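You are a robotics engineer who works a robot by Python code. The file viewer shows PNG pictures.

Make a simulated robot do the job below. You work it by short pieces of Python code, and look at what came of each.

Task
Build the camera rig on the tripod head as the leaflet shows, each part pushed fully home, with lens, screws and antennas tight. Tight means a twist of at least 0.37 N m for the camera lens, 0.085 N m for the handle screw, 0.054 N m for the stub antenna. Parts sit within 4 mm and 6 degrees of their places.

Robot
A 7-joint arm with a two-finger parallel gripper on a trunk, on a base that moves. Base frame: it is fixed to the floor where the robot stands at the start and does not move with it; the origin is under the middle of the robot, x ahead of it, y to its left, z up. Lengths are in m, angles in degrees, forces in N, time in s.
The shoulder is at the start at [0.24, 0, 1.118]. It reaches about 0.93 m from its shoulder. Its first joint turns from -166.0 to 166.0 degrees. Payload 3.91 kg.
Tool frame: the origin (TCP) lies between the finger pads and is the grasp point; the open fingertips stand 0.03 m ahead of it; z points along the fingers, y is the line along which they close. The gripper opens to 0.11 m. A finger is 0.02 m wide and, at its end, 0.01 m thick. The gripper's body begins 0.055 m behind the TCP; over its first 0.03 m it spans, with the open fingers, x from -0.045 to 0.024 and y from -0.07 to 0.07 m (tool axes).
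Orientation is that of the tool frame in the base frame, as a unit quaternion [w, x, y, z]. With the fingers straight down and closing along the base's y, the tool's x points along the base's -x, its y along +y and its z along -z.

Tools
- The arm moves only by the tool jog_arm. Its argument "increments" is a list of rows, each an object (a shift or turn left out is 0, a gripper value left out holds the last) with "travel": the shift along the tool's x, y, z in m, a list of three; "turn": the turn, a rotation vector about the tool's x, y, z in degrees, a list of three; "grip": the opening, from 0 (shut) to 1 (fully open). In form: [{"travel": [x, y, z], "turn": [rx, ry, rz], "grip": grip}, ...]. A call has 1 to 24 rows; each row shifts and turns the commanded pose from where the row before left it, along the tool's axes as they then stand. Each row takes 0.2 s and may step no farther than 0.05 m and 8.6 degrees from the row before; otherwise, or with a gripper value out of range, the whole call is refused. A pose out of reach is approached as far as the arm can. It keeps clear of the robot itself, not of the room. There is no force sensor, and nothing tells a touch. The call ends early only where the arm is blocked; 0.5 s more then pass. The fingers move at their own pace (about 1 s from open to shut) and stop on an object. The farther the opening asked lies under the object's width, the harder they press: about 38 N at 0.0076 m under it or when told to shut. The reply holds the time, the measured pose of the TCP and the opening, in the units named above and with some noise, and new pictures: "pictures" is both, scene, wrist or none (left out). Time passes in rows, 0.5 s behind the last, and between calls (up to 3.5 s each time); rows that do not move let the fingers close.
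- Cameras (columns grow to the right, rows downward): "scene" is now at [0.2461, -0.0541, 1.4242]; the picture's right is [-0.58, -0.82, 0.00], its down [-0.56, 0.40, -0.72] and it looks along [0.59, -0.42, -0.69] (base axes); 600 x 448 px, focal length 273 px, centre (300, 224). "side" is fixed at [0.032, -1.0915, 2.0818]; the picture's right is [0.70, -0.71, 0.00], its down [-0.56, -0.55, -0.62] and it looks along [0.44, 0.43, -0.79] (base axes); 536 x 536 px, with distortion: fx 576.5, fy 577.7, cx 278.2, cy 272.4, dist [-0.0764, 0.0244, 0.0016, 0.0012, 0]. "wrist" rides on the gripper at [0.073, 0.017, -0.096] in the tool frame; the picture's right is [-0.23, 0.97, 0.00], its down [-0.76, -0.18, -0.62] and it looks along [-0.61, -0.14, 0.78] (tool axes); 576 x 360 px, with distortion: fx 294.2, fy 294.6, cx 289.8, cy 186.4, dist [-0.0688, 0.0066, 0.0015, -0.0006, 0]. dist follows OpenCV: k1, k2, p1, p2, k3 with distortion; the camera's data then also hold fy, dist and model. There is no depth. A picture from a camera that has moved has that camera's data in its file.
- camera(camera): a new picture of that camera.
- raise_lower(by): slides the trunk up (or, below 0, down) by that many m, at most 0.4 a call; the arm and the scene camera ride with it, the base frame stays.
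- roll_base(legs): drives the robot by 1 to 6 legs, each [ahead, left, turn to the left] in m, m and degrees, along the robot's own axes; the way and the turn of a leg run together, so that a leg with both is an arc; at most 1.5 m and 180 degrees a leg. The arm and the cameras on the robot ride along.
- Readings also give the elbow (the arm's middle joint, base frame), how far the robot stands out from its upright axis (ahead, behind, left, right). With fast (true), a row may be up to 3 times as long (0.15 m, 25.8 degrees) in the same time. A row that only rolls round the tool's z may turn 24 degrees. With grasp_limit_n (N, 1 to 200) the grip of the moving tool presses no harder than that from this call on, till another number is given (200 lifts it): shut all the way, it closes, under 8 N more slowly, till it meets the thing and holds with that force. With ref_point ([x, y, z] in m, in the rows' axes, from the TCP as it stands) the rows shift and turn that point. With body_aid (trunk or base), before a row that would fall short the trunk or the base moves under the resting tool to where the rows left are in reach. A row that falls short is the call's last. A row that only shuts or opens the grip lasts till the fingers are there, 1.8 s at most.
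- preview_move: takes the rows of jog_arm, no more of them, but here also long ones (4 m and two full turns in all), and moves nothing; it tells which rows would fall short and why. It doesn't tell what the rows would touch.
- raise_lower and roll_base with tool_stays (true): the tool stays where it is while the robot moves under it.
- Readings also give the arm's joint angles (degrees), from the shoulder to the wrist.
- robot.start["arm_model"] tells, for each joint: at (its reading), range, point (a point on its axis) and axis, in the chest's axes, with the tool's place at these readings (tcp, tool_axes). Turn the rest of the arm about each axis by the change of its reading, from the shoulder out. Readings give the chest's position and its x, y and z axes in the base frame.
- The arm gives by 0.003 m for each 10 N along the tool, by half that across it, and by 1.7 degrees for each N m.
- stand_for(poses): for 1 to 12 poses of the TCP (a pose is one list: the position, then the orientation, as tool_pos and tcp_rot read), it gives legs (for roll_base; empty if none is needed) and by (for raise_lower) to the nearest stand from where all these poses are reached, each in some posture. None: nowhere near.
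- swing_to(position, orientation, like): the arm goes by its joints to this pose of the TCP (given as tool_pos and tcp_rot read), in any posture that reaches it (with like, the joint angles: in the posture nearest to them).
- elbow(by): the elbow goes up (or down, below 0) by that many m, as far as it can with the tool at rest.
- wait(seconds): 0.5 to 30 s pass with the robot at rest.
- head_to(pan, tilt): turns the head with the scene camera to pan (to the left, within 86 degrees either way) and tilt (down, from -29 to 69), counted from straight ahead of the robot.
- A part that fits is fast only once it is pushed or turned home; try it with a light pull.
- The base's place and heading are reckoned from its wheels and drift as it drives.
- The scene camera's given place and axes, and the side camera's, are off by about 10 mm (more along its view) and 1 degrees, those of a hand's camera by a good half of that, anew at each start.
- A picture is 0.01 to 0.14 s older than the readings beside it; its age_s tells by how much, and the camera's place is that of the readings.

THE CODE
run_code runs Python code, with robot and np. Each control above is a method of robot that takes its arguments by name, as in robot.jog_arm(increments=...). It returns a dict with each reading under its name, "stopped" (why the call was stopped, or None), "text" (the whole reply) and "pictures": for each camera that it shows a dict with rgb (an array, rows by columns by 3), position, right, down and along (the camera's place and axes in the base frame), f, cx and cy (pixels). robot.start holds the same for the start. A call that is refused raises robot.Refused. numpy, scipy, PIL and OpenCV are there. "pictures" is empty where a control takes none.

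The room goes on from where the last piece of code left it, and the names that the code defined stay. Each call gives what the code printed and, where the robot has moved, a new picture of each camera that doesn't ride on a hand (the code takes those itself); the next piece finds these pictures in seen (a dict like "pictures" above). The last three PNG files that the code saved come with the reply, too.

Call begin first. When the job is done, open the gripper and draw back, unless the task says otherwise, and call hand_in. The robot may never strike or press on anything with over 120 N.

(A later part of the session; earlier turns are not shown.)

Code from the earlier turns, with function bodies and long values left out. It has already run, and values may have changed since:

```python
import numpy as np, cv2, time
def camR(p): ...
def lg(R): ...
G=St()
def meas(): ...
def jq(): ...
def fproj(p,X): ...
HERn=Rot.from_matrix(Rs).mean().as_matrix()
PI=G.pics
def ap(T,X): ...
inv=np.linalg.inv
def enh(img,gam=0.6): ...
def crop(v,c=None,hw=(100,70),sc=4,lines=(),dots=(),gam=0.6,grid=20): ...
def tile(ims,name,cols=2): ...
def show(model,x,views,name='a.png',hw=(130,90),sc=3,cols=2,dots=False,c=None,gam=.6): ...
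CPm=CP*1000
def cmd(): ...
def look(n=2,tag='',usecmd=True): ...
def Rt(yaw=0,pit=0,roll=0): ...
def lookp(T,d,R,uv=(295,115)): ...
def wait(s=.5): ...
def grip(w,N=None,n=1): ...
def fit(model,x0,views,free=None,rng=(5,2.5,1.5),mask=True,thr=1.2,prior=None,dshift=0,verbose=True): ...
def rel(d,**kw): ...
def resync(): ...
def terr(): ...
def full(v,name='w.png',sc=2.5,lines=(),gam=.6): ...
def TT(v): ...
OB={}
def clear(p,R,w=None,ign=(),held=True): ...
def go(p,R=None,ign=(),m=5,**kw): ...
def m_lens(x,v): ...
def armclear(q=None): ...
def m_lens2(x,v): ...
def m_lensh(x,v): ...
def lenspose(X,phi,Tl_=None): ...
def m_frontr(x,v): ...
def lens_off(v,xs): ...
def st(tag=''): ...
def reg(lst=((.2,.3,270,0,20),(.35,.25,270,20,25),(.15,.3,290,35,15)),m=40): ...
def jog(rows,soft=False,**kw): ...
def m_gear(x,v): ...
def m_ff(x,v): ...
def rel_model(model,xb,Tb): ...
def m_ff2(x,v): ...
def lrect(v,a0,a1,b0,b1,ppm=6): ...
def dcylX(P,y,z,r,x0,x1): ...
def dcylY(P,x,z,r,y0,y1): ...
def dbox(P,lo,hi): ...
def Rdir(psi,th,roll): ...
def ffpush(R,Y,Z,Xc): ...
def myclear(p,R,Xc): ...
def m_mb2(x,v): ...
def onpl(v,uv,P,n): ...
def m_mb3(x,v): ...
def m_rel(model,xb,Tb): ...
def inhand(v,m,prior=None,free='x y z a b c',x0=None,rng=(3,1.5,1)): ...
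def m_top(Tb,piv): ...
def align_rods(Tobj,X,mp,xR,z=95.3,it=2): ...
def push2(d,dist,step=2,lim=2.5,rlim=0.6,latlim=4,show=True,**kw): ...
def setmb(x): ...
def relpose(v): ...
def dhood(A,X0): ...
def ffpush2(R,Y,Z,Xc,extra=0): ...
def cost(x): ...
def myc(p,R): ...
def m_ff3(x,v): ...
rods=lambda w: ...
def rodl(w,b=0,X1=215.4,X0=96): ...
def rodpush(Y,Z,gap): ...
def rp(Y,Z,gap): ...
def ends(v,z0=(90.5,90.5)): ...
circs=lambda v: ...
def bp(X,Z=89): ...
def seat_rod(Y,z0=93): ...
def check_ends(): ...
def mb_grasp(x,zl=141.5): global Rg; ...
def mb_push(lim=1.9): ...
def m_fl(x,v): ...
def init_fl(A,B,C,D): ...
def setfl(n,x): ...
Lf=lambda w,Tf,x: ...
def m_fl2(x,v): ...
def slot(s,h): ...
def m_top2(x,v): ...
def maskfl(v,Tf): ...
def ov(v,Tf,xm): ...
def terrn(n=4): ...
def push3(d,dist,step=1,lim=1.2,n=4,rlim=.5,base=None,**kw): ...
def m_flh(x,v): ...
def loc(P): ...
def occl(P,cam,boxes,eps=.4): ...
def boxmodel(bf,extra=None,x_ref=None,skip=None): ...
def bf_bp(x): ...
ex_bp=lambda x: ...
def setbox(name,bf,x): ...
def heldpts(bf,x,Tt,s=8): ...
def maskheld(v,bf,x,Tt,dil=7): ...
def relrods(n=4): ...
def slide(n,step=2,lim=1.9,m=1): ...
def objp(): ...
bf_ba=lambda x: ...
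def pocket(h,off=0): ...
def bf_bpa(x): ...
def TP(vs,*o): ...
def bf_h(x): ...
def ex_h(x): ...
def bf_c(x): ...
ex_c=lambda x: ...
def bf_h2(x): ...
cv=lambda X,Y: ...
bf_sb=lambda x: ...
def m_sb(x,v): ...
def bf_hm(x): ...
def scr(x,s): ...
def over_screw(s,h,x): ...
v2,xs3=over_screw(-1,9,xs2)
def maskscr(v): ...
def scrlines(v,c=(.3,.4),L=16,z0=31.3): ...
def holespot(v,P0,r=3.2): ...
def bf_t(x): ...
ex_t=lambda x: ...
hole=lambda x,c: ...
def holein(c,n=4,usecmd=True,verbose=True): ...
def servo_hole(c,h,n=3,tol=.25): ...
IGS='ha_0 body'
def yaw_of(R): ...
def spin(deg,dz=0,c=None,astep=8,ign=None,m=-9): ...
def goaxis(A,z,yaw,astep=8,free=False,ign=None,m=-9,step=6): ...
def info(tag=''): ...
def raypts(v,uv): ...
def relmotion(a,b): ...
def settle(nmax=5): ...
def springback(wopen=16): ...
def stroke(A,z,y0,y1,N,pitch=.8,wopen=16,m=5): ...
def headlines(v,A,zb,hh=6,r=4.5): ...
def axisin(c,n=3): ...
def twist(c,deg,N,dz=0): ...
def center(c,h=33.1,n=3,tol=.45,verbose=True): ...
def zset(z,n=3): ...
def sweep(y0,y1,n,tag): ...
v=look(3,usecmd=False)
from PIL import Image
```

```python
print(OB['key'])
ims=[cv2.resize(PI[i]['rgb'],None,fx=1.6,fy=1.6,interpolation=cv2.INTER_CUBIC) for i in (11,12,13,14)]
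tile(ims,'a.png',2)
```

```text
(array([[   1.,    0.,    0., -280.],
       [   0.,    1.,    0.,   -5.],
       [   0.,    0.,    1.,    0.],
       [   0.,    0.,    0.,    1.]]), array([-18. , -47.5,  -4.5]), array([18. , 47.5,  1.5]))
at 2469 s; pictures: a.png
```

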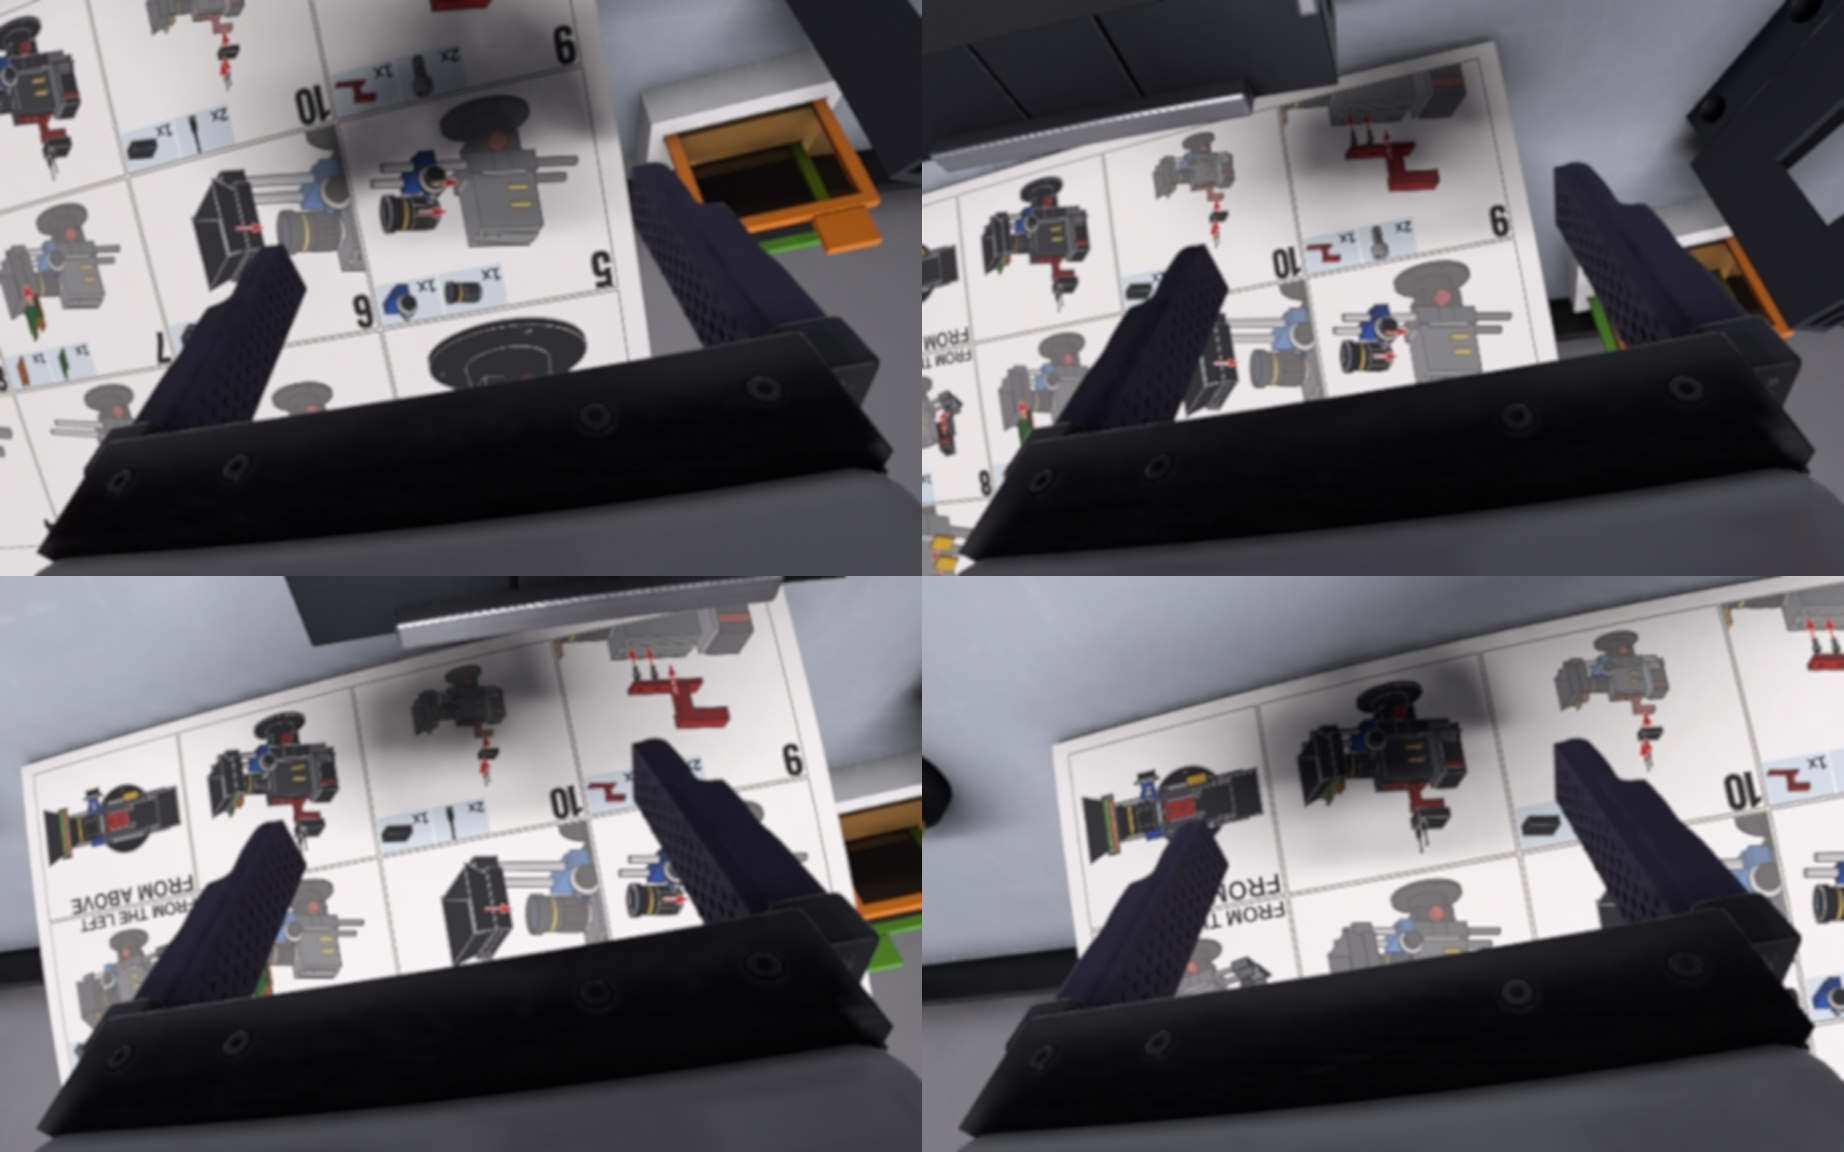

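```python
T=np.array([38.,0,230])
for yaw in (0,20,40,60,90,120,150,180):
  for pit in (-30,-15,0,15,30):
    R=Rt(yaw,pit)
    for d in range(50,150,5):
        p=lookp(T,d,R,(295,60));c=clear(p,R,w=16)
        if c[0][0]>=8: break
    cam=p+R@CPm;u=(T-cam)/d
    print(yaw,pit,d,'view tilt %.0f'%np.degrees(np.arccos(-u[2])),c[0],p.round(0))
```

```text
0 -30 145 view tilt 15 (np.float64(1.6), 'fing', 'body') [ 52.  52. 247.]
0 -15 145 view tilt 2 (np.float64(12.0), 'fing', 'body') [ 52.  46. 259.]
0 0 50 view tilt 15 (np.float64(11.1), 'fing', 'body') [ 57.  61. 179.]
0 15 125 view tilt 30 (np.float64(11.4), 'fing', 'body') [ 53.  35. 261.]
0 30 105 view tilt 45 (np.float64(9.0), 'palm', 'ha_2') [ 54.  40. 255.]
20 -30 145 view tilt 15 (np.float64(0.2), 'fing', 'body') [ 34.  54. 247.]
20 -15 145 view tilt 2 (np.float64(11.0), 'fing', 'body') [ 36.  48. 259.]
20 0 135 view tilt 15 (np.float64(12.1), 'fing', 'ha_0') [ 39.  42. 261.]
20 15 125 view tilt 30 (np.float64(11.4), 'fing', 'body') [ 40.  38. 261.]
20 30 100 view tilt 45 (np.float64(8.4), 'fing', 'body') [ 39.  46. 251.]
40 -30 145 view tilt 15 (np.float64(-2.5), 'fing', 'body') [ 16.  49. 247.]
40 -15 145 view tilt 2 (np.float64(9.4), 'fing', 'ha_0') [ 20.  44. 259.]
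40 0 140 view tilt 15 (np.float64(11.6), 'fing', 'ha_0') [ 25.  38. 265.]
40 15 125 view tilt 30 (np.float64(9.2), 'fing', 'ha_0') [ 27.  37. 261.]
40 30 110 view tilt 45 (np.float64(9.4), 'fing', 'body') [ 27.  38. 258.]
60 -30 145 view tilt 15 (np.float64(-2.5), 'fing', 'body') [  0.  38. 247.]
60 -15 145 view tilt 2 (np.float64(-0.0), 'fing', 'ha_2') [  6.  35. 259.]
60 0 145 view tilt 15 (np.float64(2.9), 'fing', 'ha_2') [ 14.  31. 270.]
60 15 140 view tilt 30 (np.float64(8.5), 'fing', 'ha_2') [ 22.  26. 274.]
60 30 125 view tilt 45 (np.float64(9.5), 'fing', 'ha_2') [ 23.  26. 269.]
90 -30 145 view tilt 15 (np.float64(-8.1), 'fing', 'ha_1') [-14.  14. 247.]
90 -15 145 view tilt 2 (np.float64(-8.3), 'fing', 'ha_2') [ -8.  14. 259.]
90 0 145 view tilt 15 (np.float64(0.3), 'fing', 'ha_2') [  1.  14. 270.]
90 15 145 view tilt 30 (np.float64(6.0), 'fing', 'ha_1') [ 13.  14. 278.]
90 30 140 view tilt 45 (np.float64(9.5), 'fing', 'ha_1') [ 23.  15. 280.]
120 -30 145 view tilt 15 (np.float64(-8.7), 'fing', 'ha_2') [-14. -13. 247.]
120 -15 145 view tilt 2 (np.float64(-8.6), 'fing', 'ha_2') [ -9. -10. 259.]
120 0 145 view tilt 15 (np.float64(-7.8), 'fing', 'ha_2') [ -1.  -6. 270.]
120 15 145 view tilt 30 (np.float64(-2.9), 'fing', 'ha_1') [  9.   0. 278.]
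120 30 145 view tilt 45 (np.float64(1.8), 'fing', 'ha_2') [ 21.   7. 283.]
150 -30 145 view tilt 15 (np.float64(-2.5), 'fing', 'body') [ -0. -38. 247.]
150 -15 145 view tilt 2 (np.float64(-1.2), 'fing', 'ha_2') [  3. -32. 259.]
150 0 145 view tilt 15 (np.float64(-2.5), 'fing', 'ha_2') [  7. -24. 270.]
150 15 145 view tilt 30 (np.float64(-2.8), 'fing', 'ha_2') [ 13. -14. 278.]
150 30 145 view tilt 45 (np.float64(1.8), 'fing', 'ha_2') [ 20.  -3. 283.]
180 -30 145 view tilt 15 (np.float64(1.6), 'fing', 'body') [ 24. -52. 247.]
180 -15 145 view tilt 2 (np.float64(12.0), 'fing', 'body') [ 24. -46. 259.]
180 0 135 view tilt 15 (np.float64(12.5), 'fing', 'body') [ 23. -39. 261.]
180 15 145 view tilt 30 (np.float64(9.0), 'fing', 'ha_2') [ 24. -25. 278.]
180 30 145 view tilt 45 (np.float64(8.9), 'fing', 'ha_2') [ 24. -12. 283.]
at 2469 s; pictures: none, as the robot has not moved
```

```python
wait(1);resync();st()
rel([0,0,45],step=10,m=-9,ign=IGS,free=False)
R=Rt(0)
for d in (55,60,65,70,80):
    for uv in ((295,60),(295,45)):
        p=lookp(T,d,R,uv);print(d,uv,p.round(0),clear(p,R,w=16))
print(OB['body'],OB['lens'])
```

```text
t 2469.9 p [ 37.9  -1.3 258.2] err [-0.1  0.1 -0.3] [-0.   0.1  0.1] w 16.5 q [-20.  94.  86. 105.  84.  92. 145.] elb [-318.  -63.  446.] (111, 'fore', 'ha_3')
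55 (295, 60) [ 56.  60. 183.] [(np.float64(9.8), 'fing', 'body'), (np.float64(16.7), 'palm', 'ha_2'), (np.float64(17.8), 'fing', 'lens')]
55 (295, 45) [ 57.  62. 184.] [(np.float64(12.0), 'fing', 'body'), (np.float64(18.3), 'wcam', 'ha_2'), (np.float64(18.9), 'palm', 'ha_2')]
60 (295, 60) [ 56.  59. 188.] [(np.float64(8.5), 'fing', 'body'), (np.float64(15.4), 'palm', 'ha_2'), (np.float64(17.3), 'fing', 'lens')]
60 (295, 45) [ 57.  61. 189.] [(np.float64(10.9), 'fing', 'body'), (np.float64(17.8), 'palm', 'ha_2'), (np.float64(18.1), 'wcam', 'ha_2')]
65 (295, 60) [ 56.  57. 193.] [(np.float64(7.2), 'fing', 'body'), (np.float64(14.1), 'palm', 'ha_2'), (np.float64(16.7), 'fing', 'lens')]
65 (295, 45) [ 57.  60. 194.] [(np.float64(9.8), 'fing', 'body'), (np.float64(16.7), 'palm', 'ha_2'), (np.float64(17.9), 'wcam', 'ha_2')]
70 (295, 60) [ 56.  56. 198.] [(np.float64(5.9), 'fing', 'body'), (np.float64(12.9), 'palm', 'ha_2'), (np.float64(15.4), 'fing', 'lens')]
70 (295, 45) [ 56.  59. 199.] [(np.float64(8.7), 'fing', 'body'), (np.float64(15.8), 'palm', 'ha_2'), (np.float64(17.8), 'wcam', 'ha_2')]
80 (295, 60) [ 55.  53. 207.] [(np.float64(4.9), 'fing', 'body'), (np.float64(12.9), 'fing', 'lens'), (np.float64(13.1), 'fing', 'ring')]
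80 (295, 45) [ 56.  57. 208.] [(np.float64(8.0), 'fing', 'body'), (np.float64(16.2), 'fing', 'lens'), (np.float64(16.4), 'fing', 'ring')]
(array([[1., 0., 0., 0.],
       [0., 1., 0., 0.],
       [0., 0., 1., 0.],
       [0., 0., 0., 1.]]), array([-55., -38., 114.]), array([ 55.,  38., 218.])) (array([[1., 0., 0., 0.],
       [0., 1., 0., 0.],
       [0., 0., 1., 0.],
       [0., 0., 0., 1.]]), array([ 63., -30., 138.]), array([135.,  30., 198.]))
at 2471 s; pictures: scene, side
```

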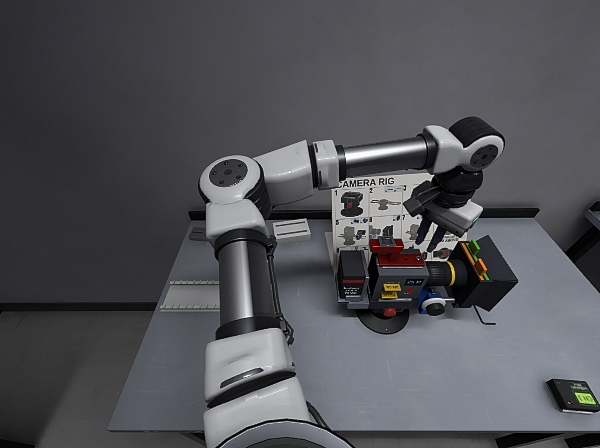

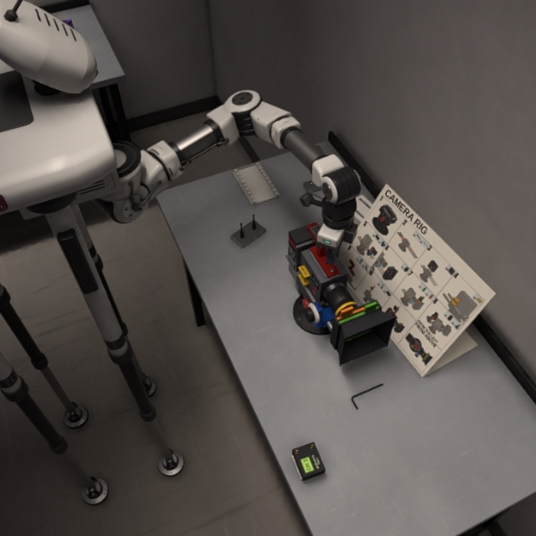

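```python
def closeview(X=57,z=195):
    go([G.p[0],G.p[1],max(G.p[2],305)],m=-9,step=12,free=False,ign=IGS) if G.p[2]<300 else None
    if abs(G.yaw)>1: goaxis(G.p[:2],G.p[2],0,free=True,m=5,ign=())
    go([X,66,305],Rt(0));go([X,66,z+25],step=15);go([X,64,z],step=8,m=8);wait(1);return look(8,usecmd=False)
def leaveclose():
    go([G.p[0],66,305],step=15,m=5)
vc0=closeview();st()
tile([crop(vc0,np.array([38,0,230.]),(50,40),10,gam=.45),crop(vc0,None,(288,180),1.6)],'a.png')
```

```text
t 2477.9 p [ 57.8  64.8 194. ] err [ 0.5  0.5 -0.6] [ 0.2  0.  -0.1] w 16.5 q [-14.  92.  94.  90.  88.  86. 104.] elb [-284.  -56.  425.] (59, 'fore', 'ha_3')
at 2478 s; pictures: scene, side, a.png
```

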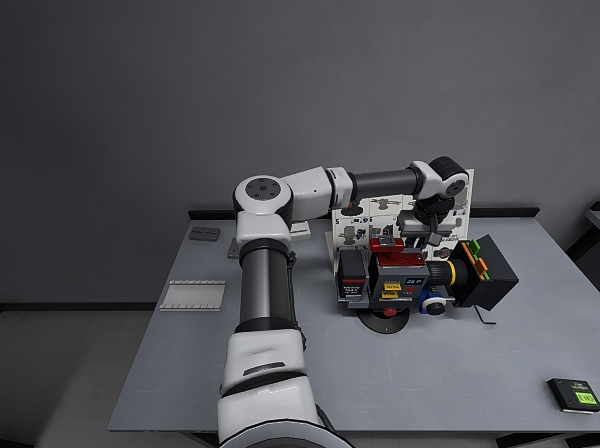

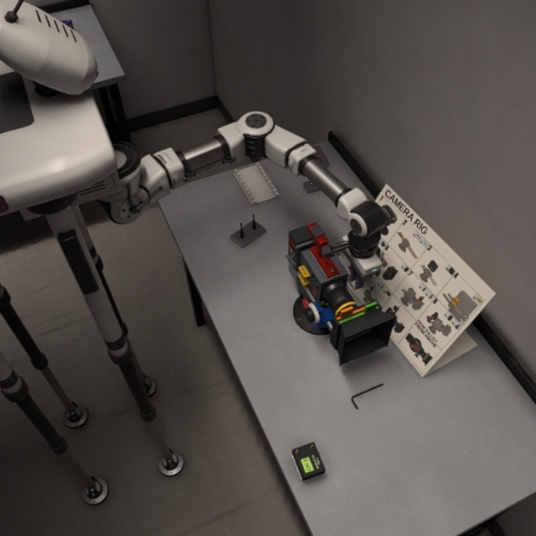

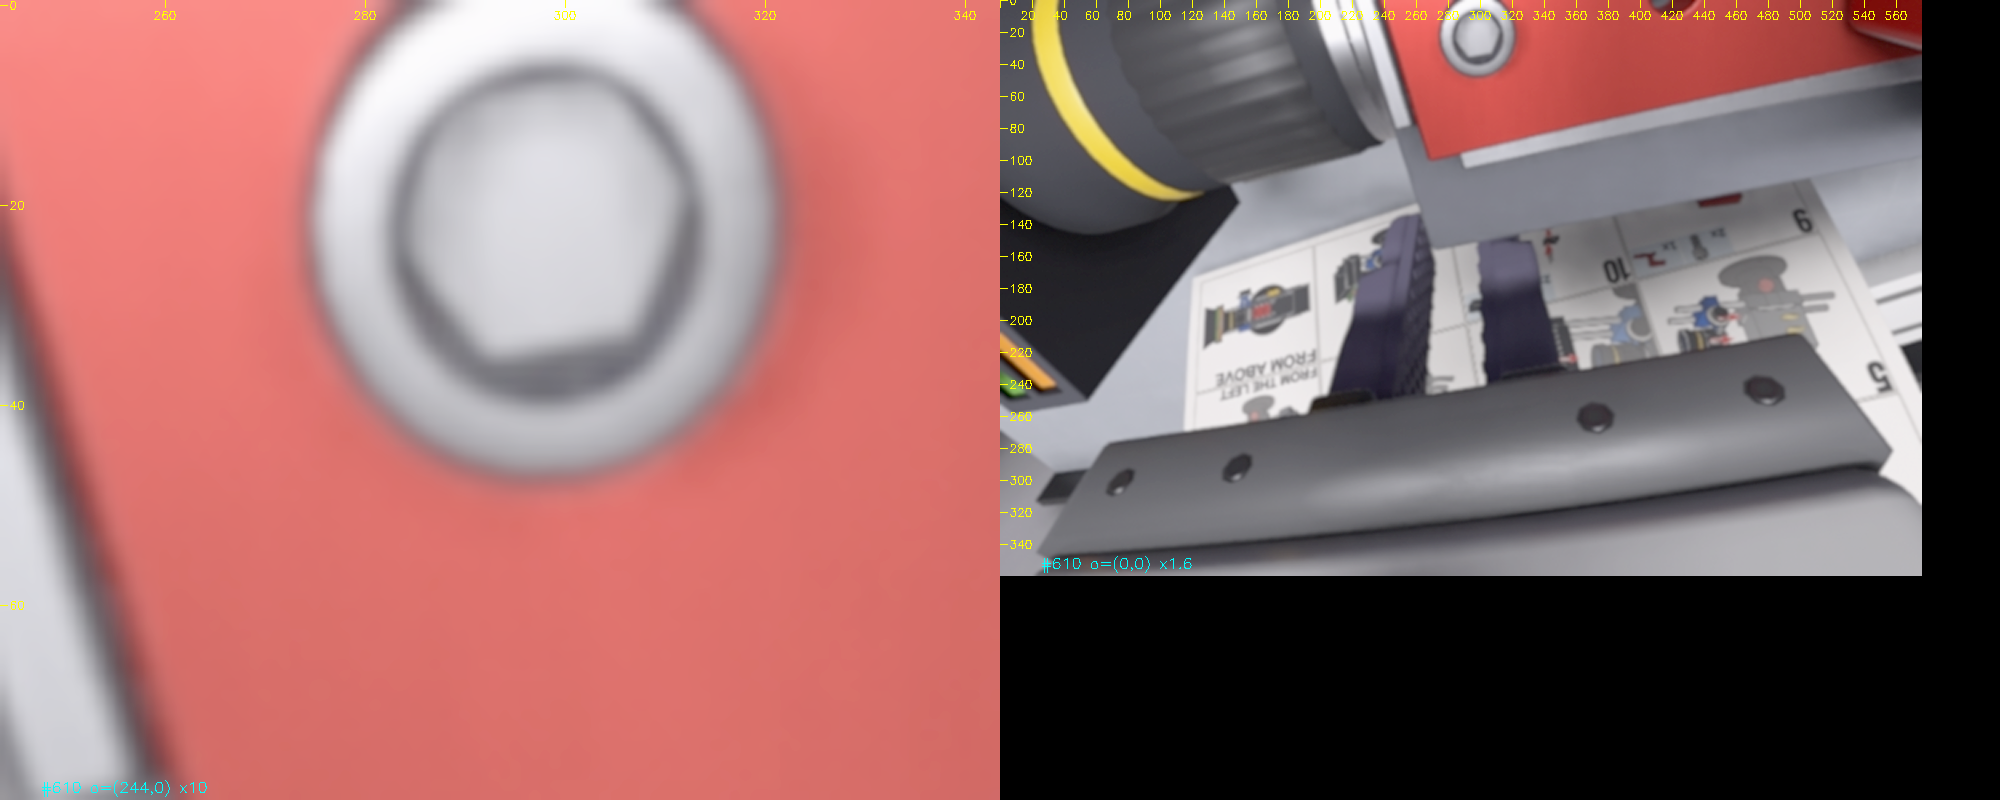

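```python
def topimg(v,c,half=7,ppm=30):
    a=np.linspace(-half,half,int(2*half*ppm));X,Y=np.meshgrid(a,-a);P=np.c_[X.ravel()+c[0],Y.ravel()+c[1],np.full(X.size,c[2])]
    uv=fproj(v,P).astype(np.float32);return cv2.remap(v['rgb'],uv[:,0].reshape(X.shape),uv[:,1].reshape(X.shape),cv2.INTER_CUBIC)
go([57,60,197],step=4,m=6);wait(1);vc0=look(8,usecmd=False)
leaveclose()
goaxis(np.array([38,0.]),300,10,free=True,m=5,ign=())
goaxis(np.array([38,0.]),268,10,step=8);wait(1);resync();center(38,h=33.1+11,n=2)
goaxis(G.A,258,10,step=3);center(38,h=33.1,n=3);info()
v=look(3,usecmd=False)
tile([enh(topimg(vc0,[38,0,230]),.6),crop(v,(290,140),(60,45),5)],'a.png')
```

```text
axis in tool [ 0.49  0.55 45.86] reading [ 38.5   1.6 268.9]
   axis in tool [ 0.43  0.55 43.84] reading [ 38.5   1.4 266.5]
   axis in tool [ 0.54  1.02 34.75] reading [ 39.5   1.5 257.5]
   axis in tool [-0.4   0.88 32.66] reading [ 38.7   0.  256. ]
   axis in tool [-0.21 -0.17 32.72] reading [ 38.2  -0.  255.9]
 yaw 10 at [ 38.2  -0.  255.9] e [ 0.6 -0.8 -1.1] r [-0.04 -0.11  0.19] w 16.5 q7 84.8
at 2492 s; pictures: scene, side, a.png
```

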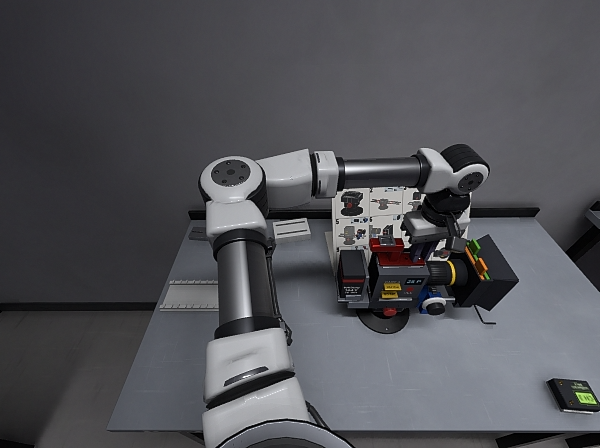

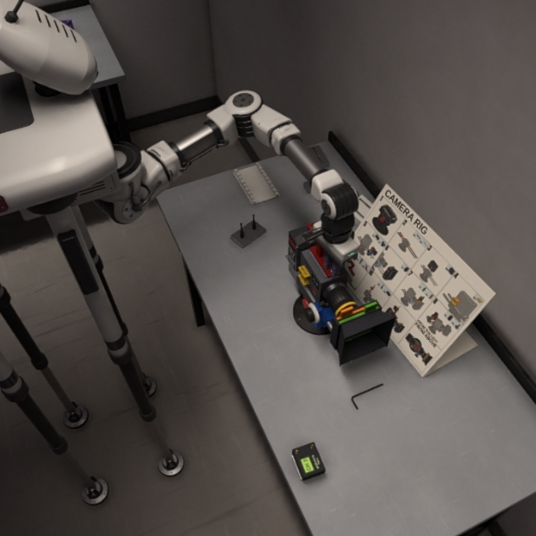

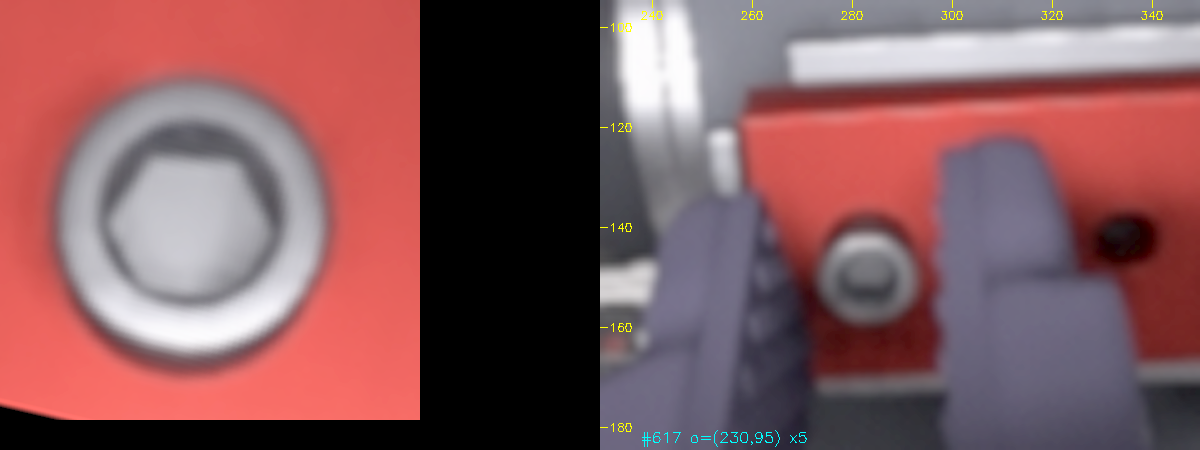

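```python
va=look(10,usecmd=False)
grip(0,N=200,n=4);info('shut');goaxis(G.A,G.p[2],-20);info('turned');springback(16)
goaxis(G.A,G.p[2],10);wait();vb=look(10,usecmd=False);info('back')
tile([crop(x,(284,150),(25,22),14,gam=.7) for x in (va,vb)],'a.png')
```

```text
shut yaw 10 at [ 37.9  -0.2 256.8] e [ 0.3 -0.9 -0.2] r [ 0.05 -0.07  0.22] w 8.6 q7 84.8
turned yaw -20 at [ 38.5  -0.5 256.2] e [ 0.7 -1.1 -0.8] r [-0.08 -0.13  0.19] w 8.6 q7 114.7
   spring-back: d [ 0.13  0.   -0.96] rot [ 0.035  0.235 -0.053] +-0.013 dq [0.2 0.1 0.2 0.  0.1 0.  0. ] => torque 0.031 Nm
back yaw 10 at [ 39.   -0.2 257.2] e [ 1.2 -1.1  0.1] r [-0.01  0.11  0.08] w 15.7 q7 84.9
at 2499 s; pictures: scene, side, a.png
```

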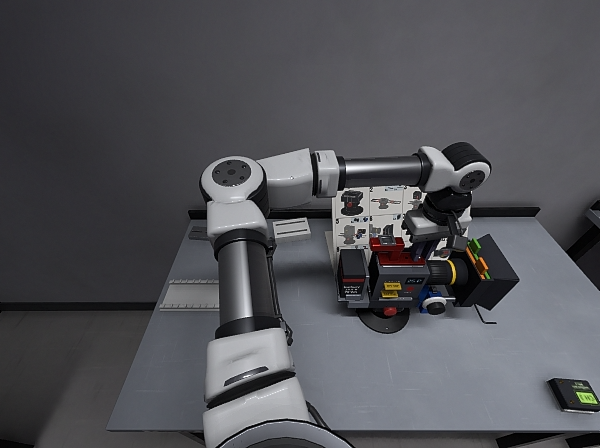

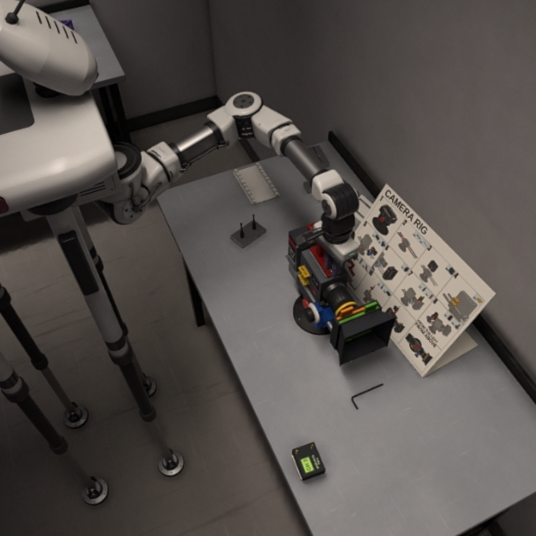

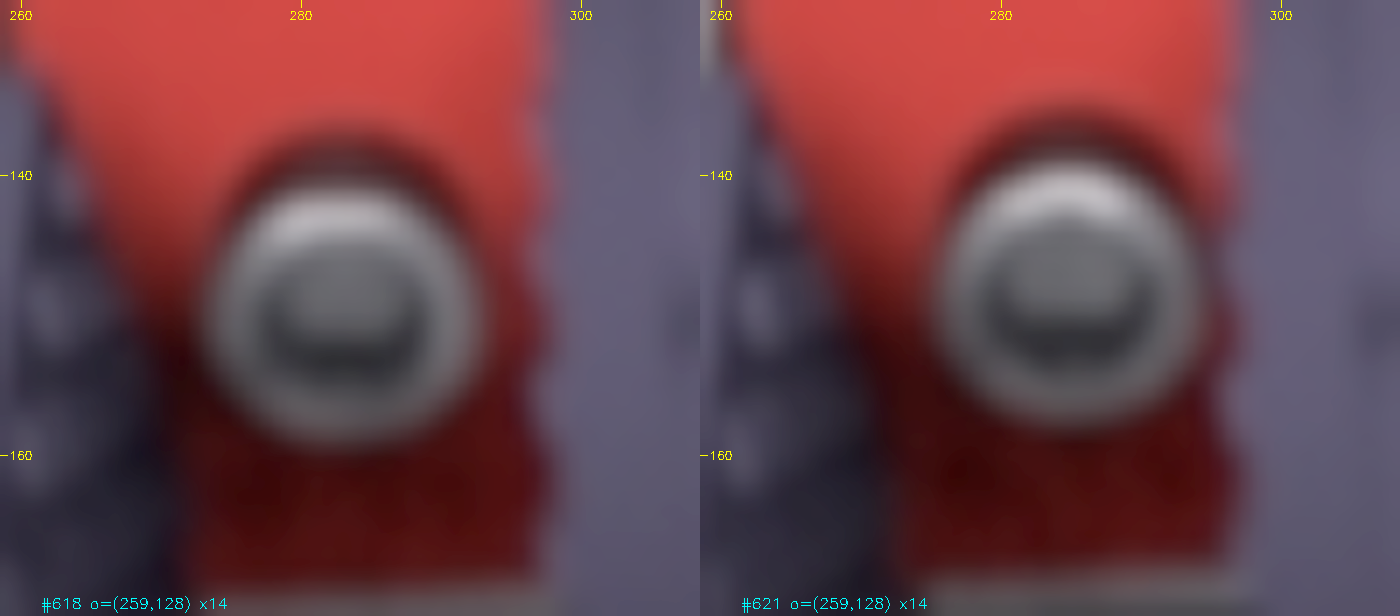

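```python
zset(258.3);v,t=axisin(38);print(t.round(2))
grip(0,N=200,n=4);info('shut');a=look(5,usecmd=False);z0=G.p[2]
for dz in (3,6,8):
    go([G.p[0],G.p[1],z0-dz],step=3,free=False,ign=IGS,m=-20);b=look(3,usecmd=False);x,sd,n=relmotion(a,b);info('dz %d moved %s'%(dz,x[:3].round(2)))
for k in range(2):
    wait(1);b=look(3,usecmd=False);x,sd,n=relmotion(a,b);info('wait moved %s'%(x[:3].round(2)))
go([G.p[0],G.p[1],z0+x[2]+.5],step=3,free=False,ign=IGS,m=-20);b=look(3,usecmd=False);x,sd,n=relmotion(a,b);info('released moved %s'%(x[:3].round(2)))
grip(16);wait();info()
```

```text
[-0.16  0.89 35.47]
shut yaw 10 at [ 38.    0.2 258.3] e [ 0.2 -0.7 -0.5] r [-0.03  0.13  0.2 ] w 8.2 q7 84.9
dz 3 moved [ 0.05 -0.03  0.02] yaw 10 at [ 38.4  -0.2 257.8] e [ 0.6 -1.1  2. ] r [0.07 0.09 0.19] w 8.2 q7 84.9
dz 6 moved [ 0.08 -0.04  0.  ] yaw 10 at [ 38.5  -0.2 257.8] e [ 0.6 -1.   5. ] r [0.08 0.1  0.17] w 8.2 q7 85.0
dz 8 moved [ 0.1  -0.09  0.  ] yaw 10 at [ 38.4  -0.2 257.8] e [ 0.6 -1.1  7. ] r [0.22 0.04 0.22] w 8.2 q7 84.9
wait moved [ 0.11 -0.09  0.01] yaw 10 at [ 38.2  -0.7 258.7] e [ 0.4 -1.6  7.9] r [ 0.27 -0.04  0.17] w 8.2 q7 84.8
wait moved [ 0.11 -0.09 -0.01] yaw 10 at [ 38.2  -0.7 258.7] e [ 0.4 -1.6  7.9] r [ 0.26 -0.05  0.18] w 8.2 q7 84.8
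released moved [-0.09  0.04 -0.04] yaw 10 at [ 38.3   0.3 257.6] e [ 0.5 -0.6 -1.6] r [-0.05  0.09  0.13] w 8.1 q7 84.9
 yaw 10 at [ 38.4   0.3 258. ] e [ 0.6 -0.6 -1.2] r [-0.06  0.09  0.13] w 15.8 q7 85.0
at 2510 s; pictures: scene, side
```

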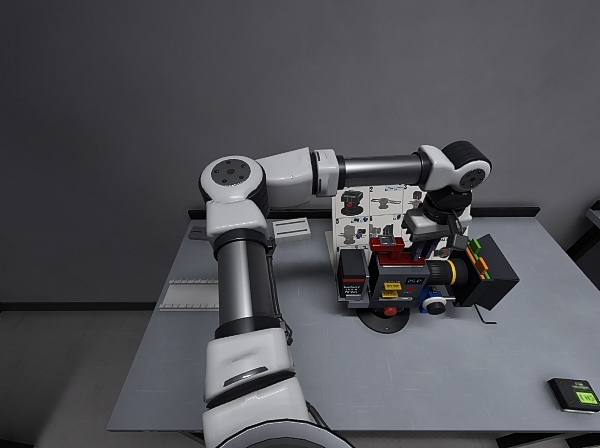

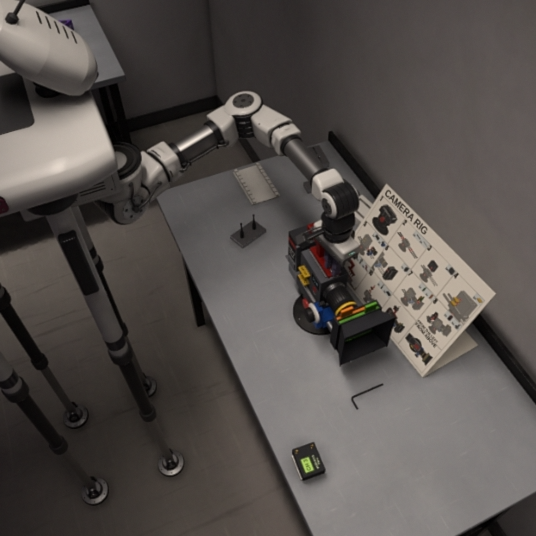

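```python
zset(256.7);center(38,h=33.3,n=2)
def rolllag(n,stepdeg=1.):
    out=[]
    for i in range(n):
        jog([{'turn':[0,0,stepdeg]}]);v=robot.camera(camera='wrist')['pictures']['wrist'];Rc=camR(v)@HERn.T;mp,mR=meas()
        out.append([lg(G.cR.T@Rc)[2],lg(G.cR.T@mR)[2],jq()[6]])
    G.p,G.R=cmd();G.yaw-=n*stepdeg
    return np.array(out)
o0=rolllag(14);print('open',o0[:,0].round(2),o0[:,:2].mean(0).round(2),(o0[:,2]-np.arange(14)).round(2))
grip(0,N=200,n=4);info('shut')
o1=rolllag(20);print('shut',o1[:,0].round(2),o1[:,:2].mean(0).round(2),(o1[:,2]-np.arange(20)-14).round(2))
springback(16)
o2=rolllag(14);print('open',o2[:,0].round(2),o2[:,:2].mean(0).round(2),(o2[:,2]-np.arange(14)-34).round(2))
```

```text
axis in tool [ 0.35 -0.11 33.11] reading [ 37.8   0.9 256.6]
   axis in tool [-0.92  0.72 33.2 ] reading [ 39.2  -0.6 256.6]
open [-0.19 -0.23 -0.08 -0.1  -0.05 -0.03 -0.12 -0.07 -0.02  0.07  0.09 -0.12 -0.16 -0.07] [-0.08 -0.09] [85.7 85.8 85.9 85.9 85.9 86.1 86.  86.  86.  85.9 86.  85.8 85.8 85.8]
shut yaw -4 at [ 38.1  -0.1 255.9] e [-0.1 -0.8 -1. ] r [-0.11  0.02  0.09] w 8.6 q7 98.8
shut [-0.41 -0.48  0.04 -0.17 -0.16 -0.22 -0.41 -0.51 -0.03 -0.25 -0.05 -0.25 -0.23 -0.2  -0.24 -0.3  -0.15 -0.34 -0.35 -0.28] [-0.25 -0.26] [85.6 85.4 86.  85.8 85.7 85.8 85.4 85.4 85.9 85.6 86.  85.7 85.6 85.6 85.6 85.6 85.6 85.6 85.6 85.5]
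   spring-back: d [ 0.35 -0.29  0.26] rot [ 0.009 -0.013 -0.001] +-0.008 dq [0. 0. 0. 0. 0. 0. 0.] => torque 0.000 Nm
open [-0.24 -0.24 -0.17 -0.08 -0.08 -0.04 -0.15 -0.17 -0.02 -0.03 -0.13 -0.13 -0.04 -0.13] [-0.12 -0.11] [85.6 85.6 85.6 85.7 85.6 85.6 85.6 85.6 85.6 85.6 85.6 85.6 85.6 85.6]
at 2541 s; pictures: scene, side
```

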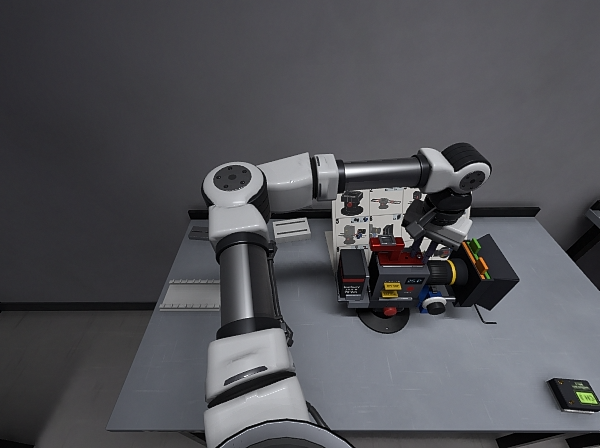

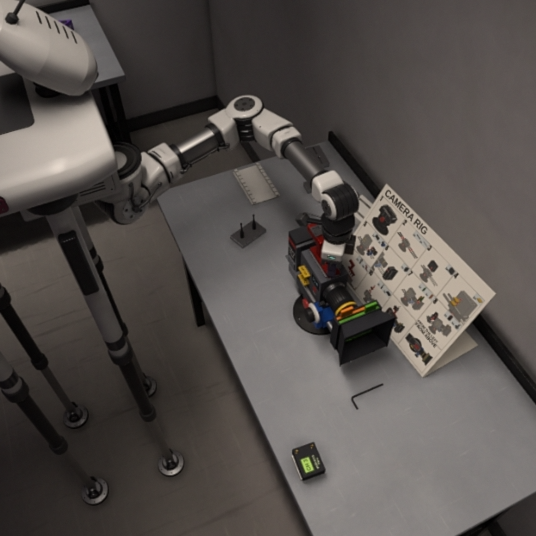

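```python
goaxis(G.A,G.p[2],10);wait(1);resync();zset(256.9);center(38,h=33.6,n=3);vb2=look(10,usecmd=False)
grip(0,N=200,n=4);info('shut');v,t=axisin(38);print(t.round(2));a=look(5,usecmd=False);z0=G.p[2]
for dz in (4,8,10):
    go([G.p[0],G.p[1],z0-dz],step=3,free=False,ign=IGS,m=-20);b=look(3,usecmd=False);x,sd,n=relmotion(a,b);info('dz %d moved %s'%(dz,x[:3].round(2)))
wait(1);b=look(3,usecmd=False);x,sd,n=relmotion(a,b);info('wait moved %s'%(x[:3].round(2)))
go([G.p[0],G.p[1],z0+x[2]],step=3,free=False,ign=IGS,m=-20);b=look(3,usecmd=False);x,sd,n=relmotion(a,b);info('released moved %s'%(x[:3].round(2)))
grip(16);wait();info()
tile([crop(x,(284,150),(25,22),12,gam=.7) for x in (va,vb,vb2)],'a.png',3)
```

```text
axis in tool [ 0.72  0.57 33.29] reading [ 38.1   1.9 256.7]
   axis in tool [-0.23  0.35 33.31] reading [ 38.4   0.1 256.6]
shut yaw 10 at [ 37.9  -0.  256.4] e [-0.3 -1.2 -0.5] r [-0.07  0.03  0.61] w 8.5 q7 84.7
[-0.24  0.26 33.03]
dz 4 moved [-0.06 -0.03  0.  ] yaw 10 at [ 37.9  -0.1 256.4] e [-0.2 -1.3  3.4] r [ 0.06 -0.04  0.61] w 8.5 q7 84.7
dz 8 moved [-0.03 -0.06 -0.03] yaw 10 at [ 37.6  -0.2 256.5] e [-0.5 -1.4  7.6] r [ 0.1  -0.05  0.62] w 8.5 q7 84.7
dz 10 moved [-0.03 -0.09 -0.02] yaw 10 at [ 37.6  -0.2 256.5] e [-0.6 -1.4  9.6] r [ 0.21 -0.12  0.62] w 8.5 q7 84.6
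wait moved [-0.07 -0.14 -0.04] yaw 10 at [ 38.9   0.3 256.3] e [ 0.8 -0.9  9.4] r [ 0.29 -0.23  0.55] w 8.5 q7 84.6
released moved [-0.    0.   -0.12] yaw 10 at [ 38.    0.4 255.7] e [-0.1 -0.8 -1.2] r [-0.1   0.01  0.64] w 8.5 q7 84.7
 yaw 10 at [ 37.9   0.1 256.5] e [-0.3 -1.1 -0.3] r [ 0.   -0.24  0.29] w 15.6 q7 85.0
at 2553 s; pictures: scene, side, a.png
```

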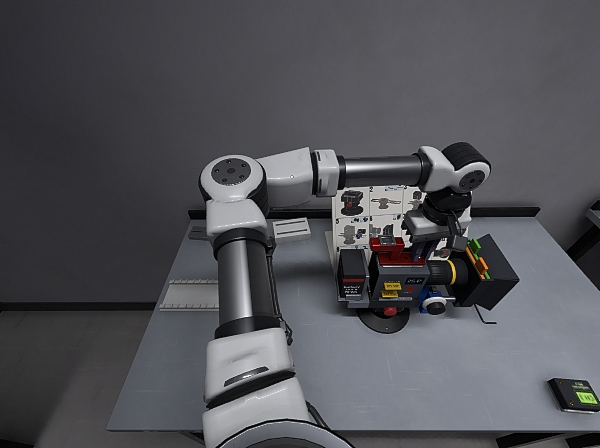

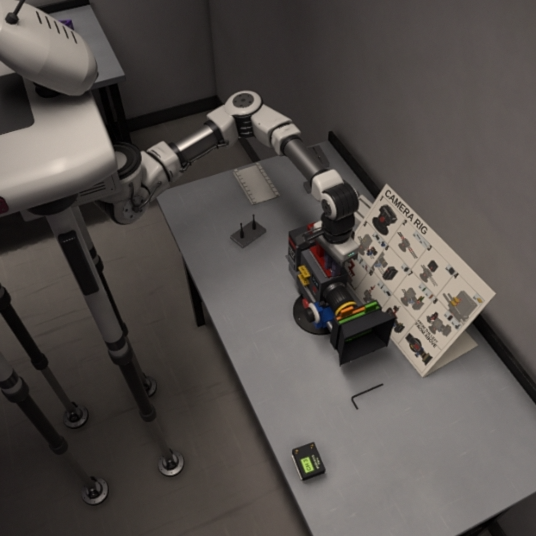

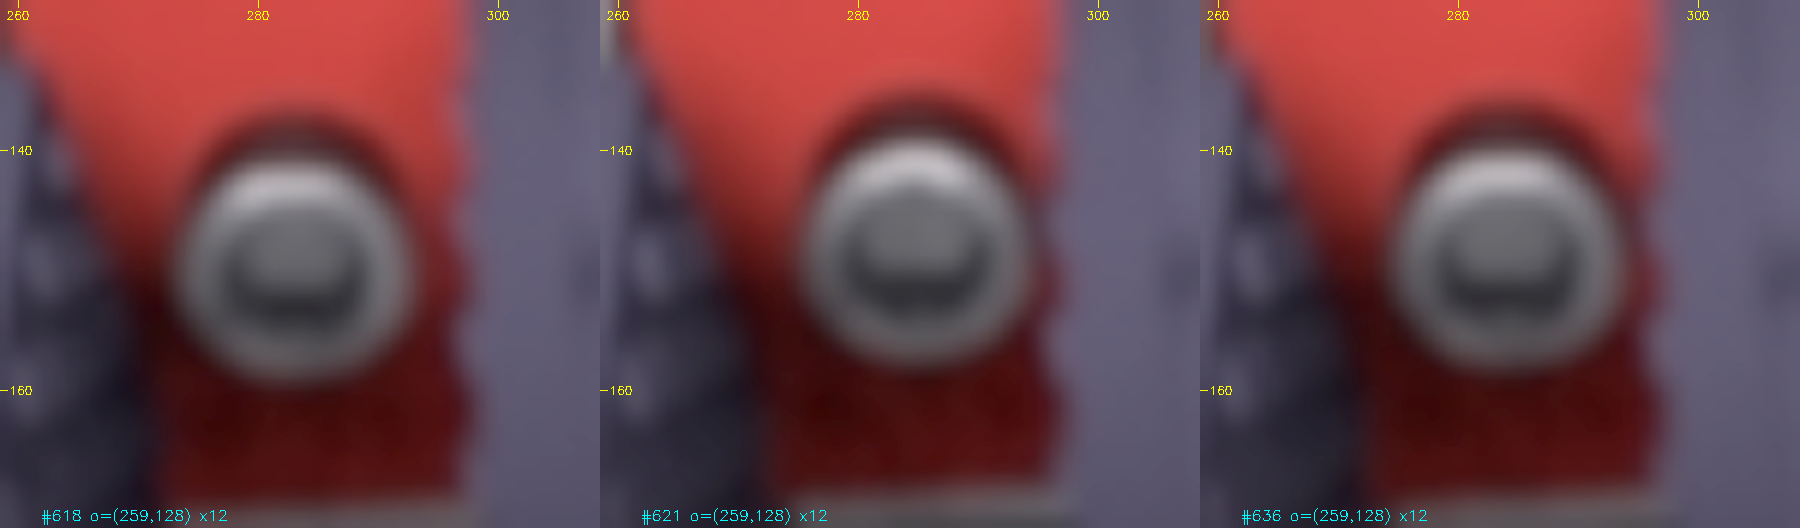

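```python
rel([0,0,45],step=10,m=-9,ign=IGS,free=False);wait(1);resync()
grip(22);go([20,-20,380],Rt(60));go([-250,50,340],Rt(85));Rs=Rt(85)
print(scr(xs3,1),xs3)
go(scr(xs3,1)+[0,0,130],Rs);wait()
v1,xs4=over_screw(1,25,xs3);v2,xs4=over_screw(1,9,xs4);st()
show(m_sb,dict(xs4,which=(1,)),[v1,v2],hw=(110,80),sc=4)
```

```text
[-447.502   239.7344   13.851 ] {'x': -449.01839011006575, 'y': 219.58352579769866, 'z': 13.851023331289424, 'a': 85.04022324537631, 'L': 79.41174181939753, 'W': 39.52285566715163, 'H': 17.279543657198644, 'S': 40, 'ox': 0.2065176014737799, 'oy': 0.23144992777848622, 'rh': 4.651710535606887, 'hh': 6, 'which': (-1,)}
fit n [82] med 0.16 x=-449.56(0.05) y=219.41(0.07)
screw in tool [-0.17  1.72 54.56]
fit n [80] med 0.22 x=-449.19(0.05) y=219.66(0.08)
screw in tool [ 0.54  1.4  39.09]
 t 2569.1 p [-448.1  241.3   52. ] err [-0.1  1.  -0.7] [-0.1 -0.2  0.2] w 21.6 q [-36.  79.  98.  35.  89.  76.  95.] elb [-411. -109.  343.] (84, 'fore', 'wall')
at 2569 s; pictures: scene, side, a.png
```

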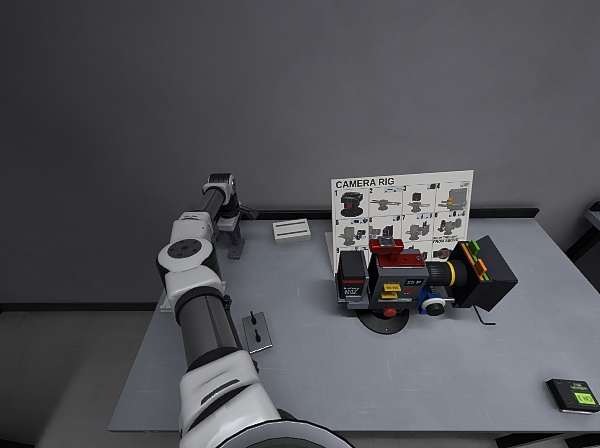

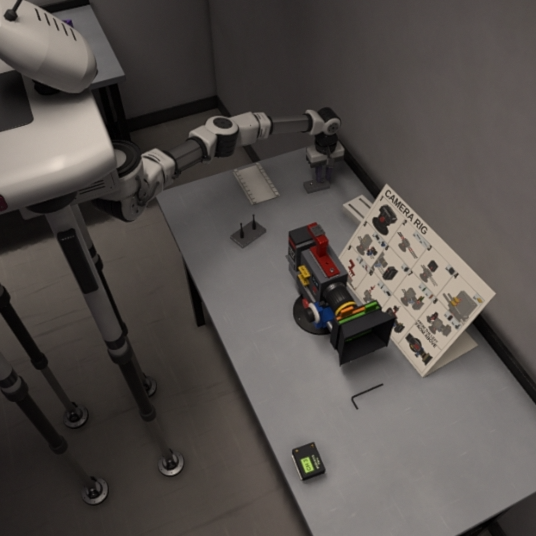

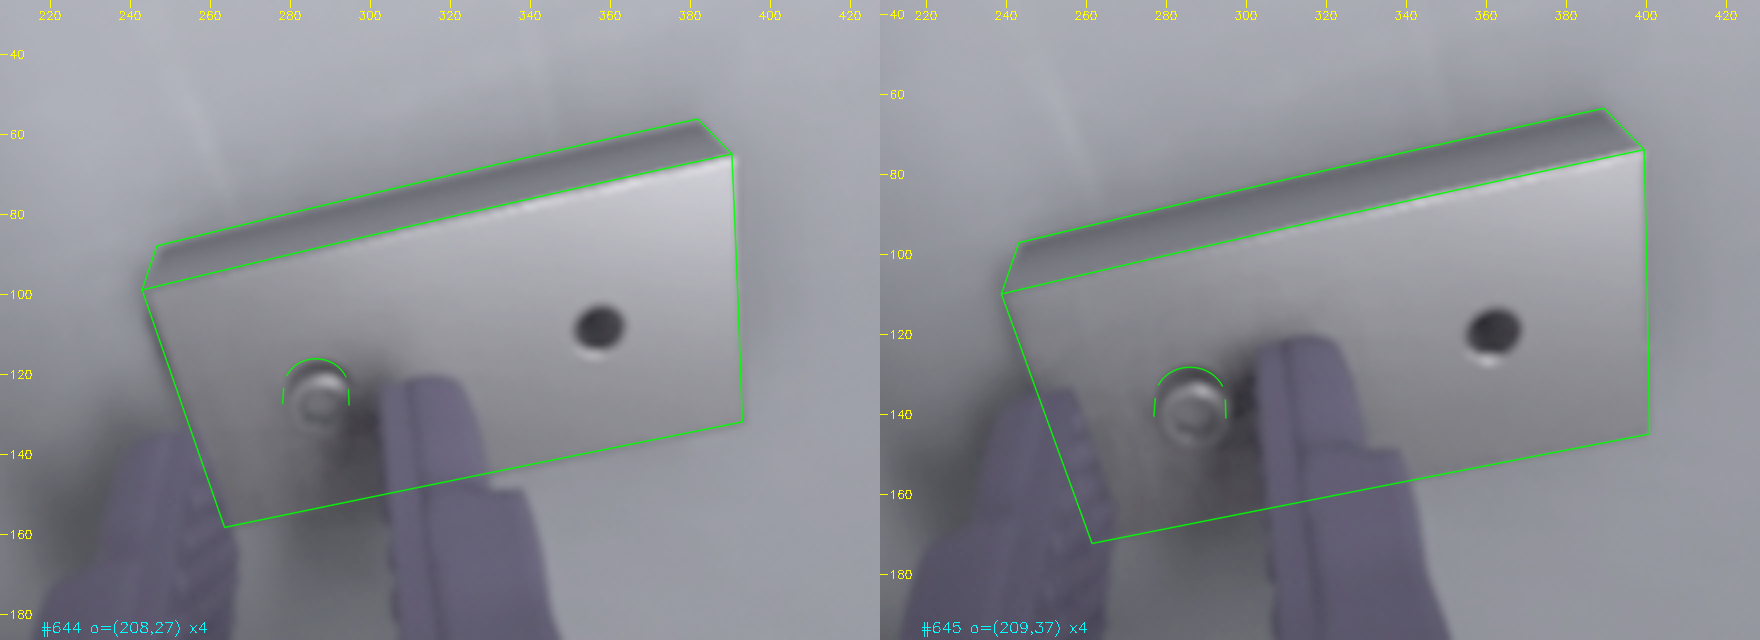

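```python
def scr_in():
    v=look(4,usecmd=False);x2=fit(m_sb,dict(xs4,which=(1,)),[v],'x y',rng=(2,1.5,1.2),thr=.6,verbose=False);t=ap(inv(TT(v)),scr(x2,1));print('screw in tool',t.round(2),'tp',v['tp'].round(1));return v,t
for h in (35.5,32.6,32.3):
    v,t=scr_in();d=v['tR']@np.r_[t[:2]-[.2,.4],t[2]-h]
    go(G.p+d*[.8,.8,1],step=3,m=-9,ign='sb_0',free=False);wait(1)
v,t=scr_in();st()
```

```text
screw in tool [ 0.51  1.4  39.17] tp [-448.3  241.6   53. ]
screw in tool [ 0.17  0.39 36.82] tp [-448.5  239.6   50.7]
screw in tool [ 0.67  0.27 31.85] tp [-448.3  240.2   45.7]
screw in tool [ 0.66  0.27 31.85] tp [-448.3  240.2   45.7]
 t 2573.8 p [-447.6  240.6   45.7] err [-0.2  1.4  0.3] [-0.  -0.3  0.2] w 21.6 q [-36.  78.  98.  34.  90.  76.  96.] elb [-410. -109.  339.] (86, 'fore', 'wall')
at 2574 s; pictures: scene, side
```

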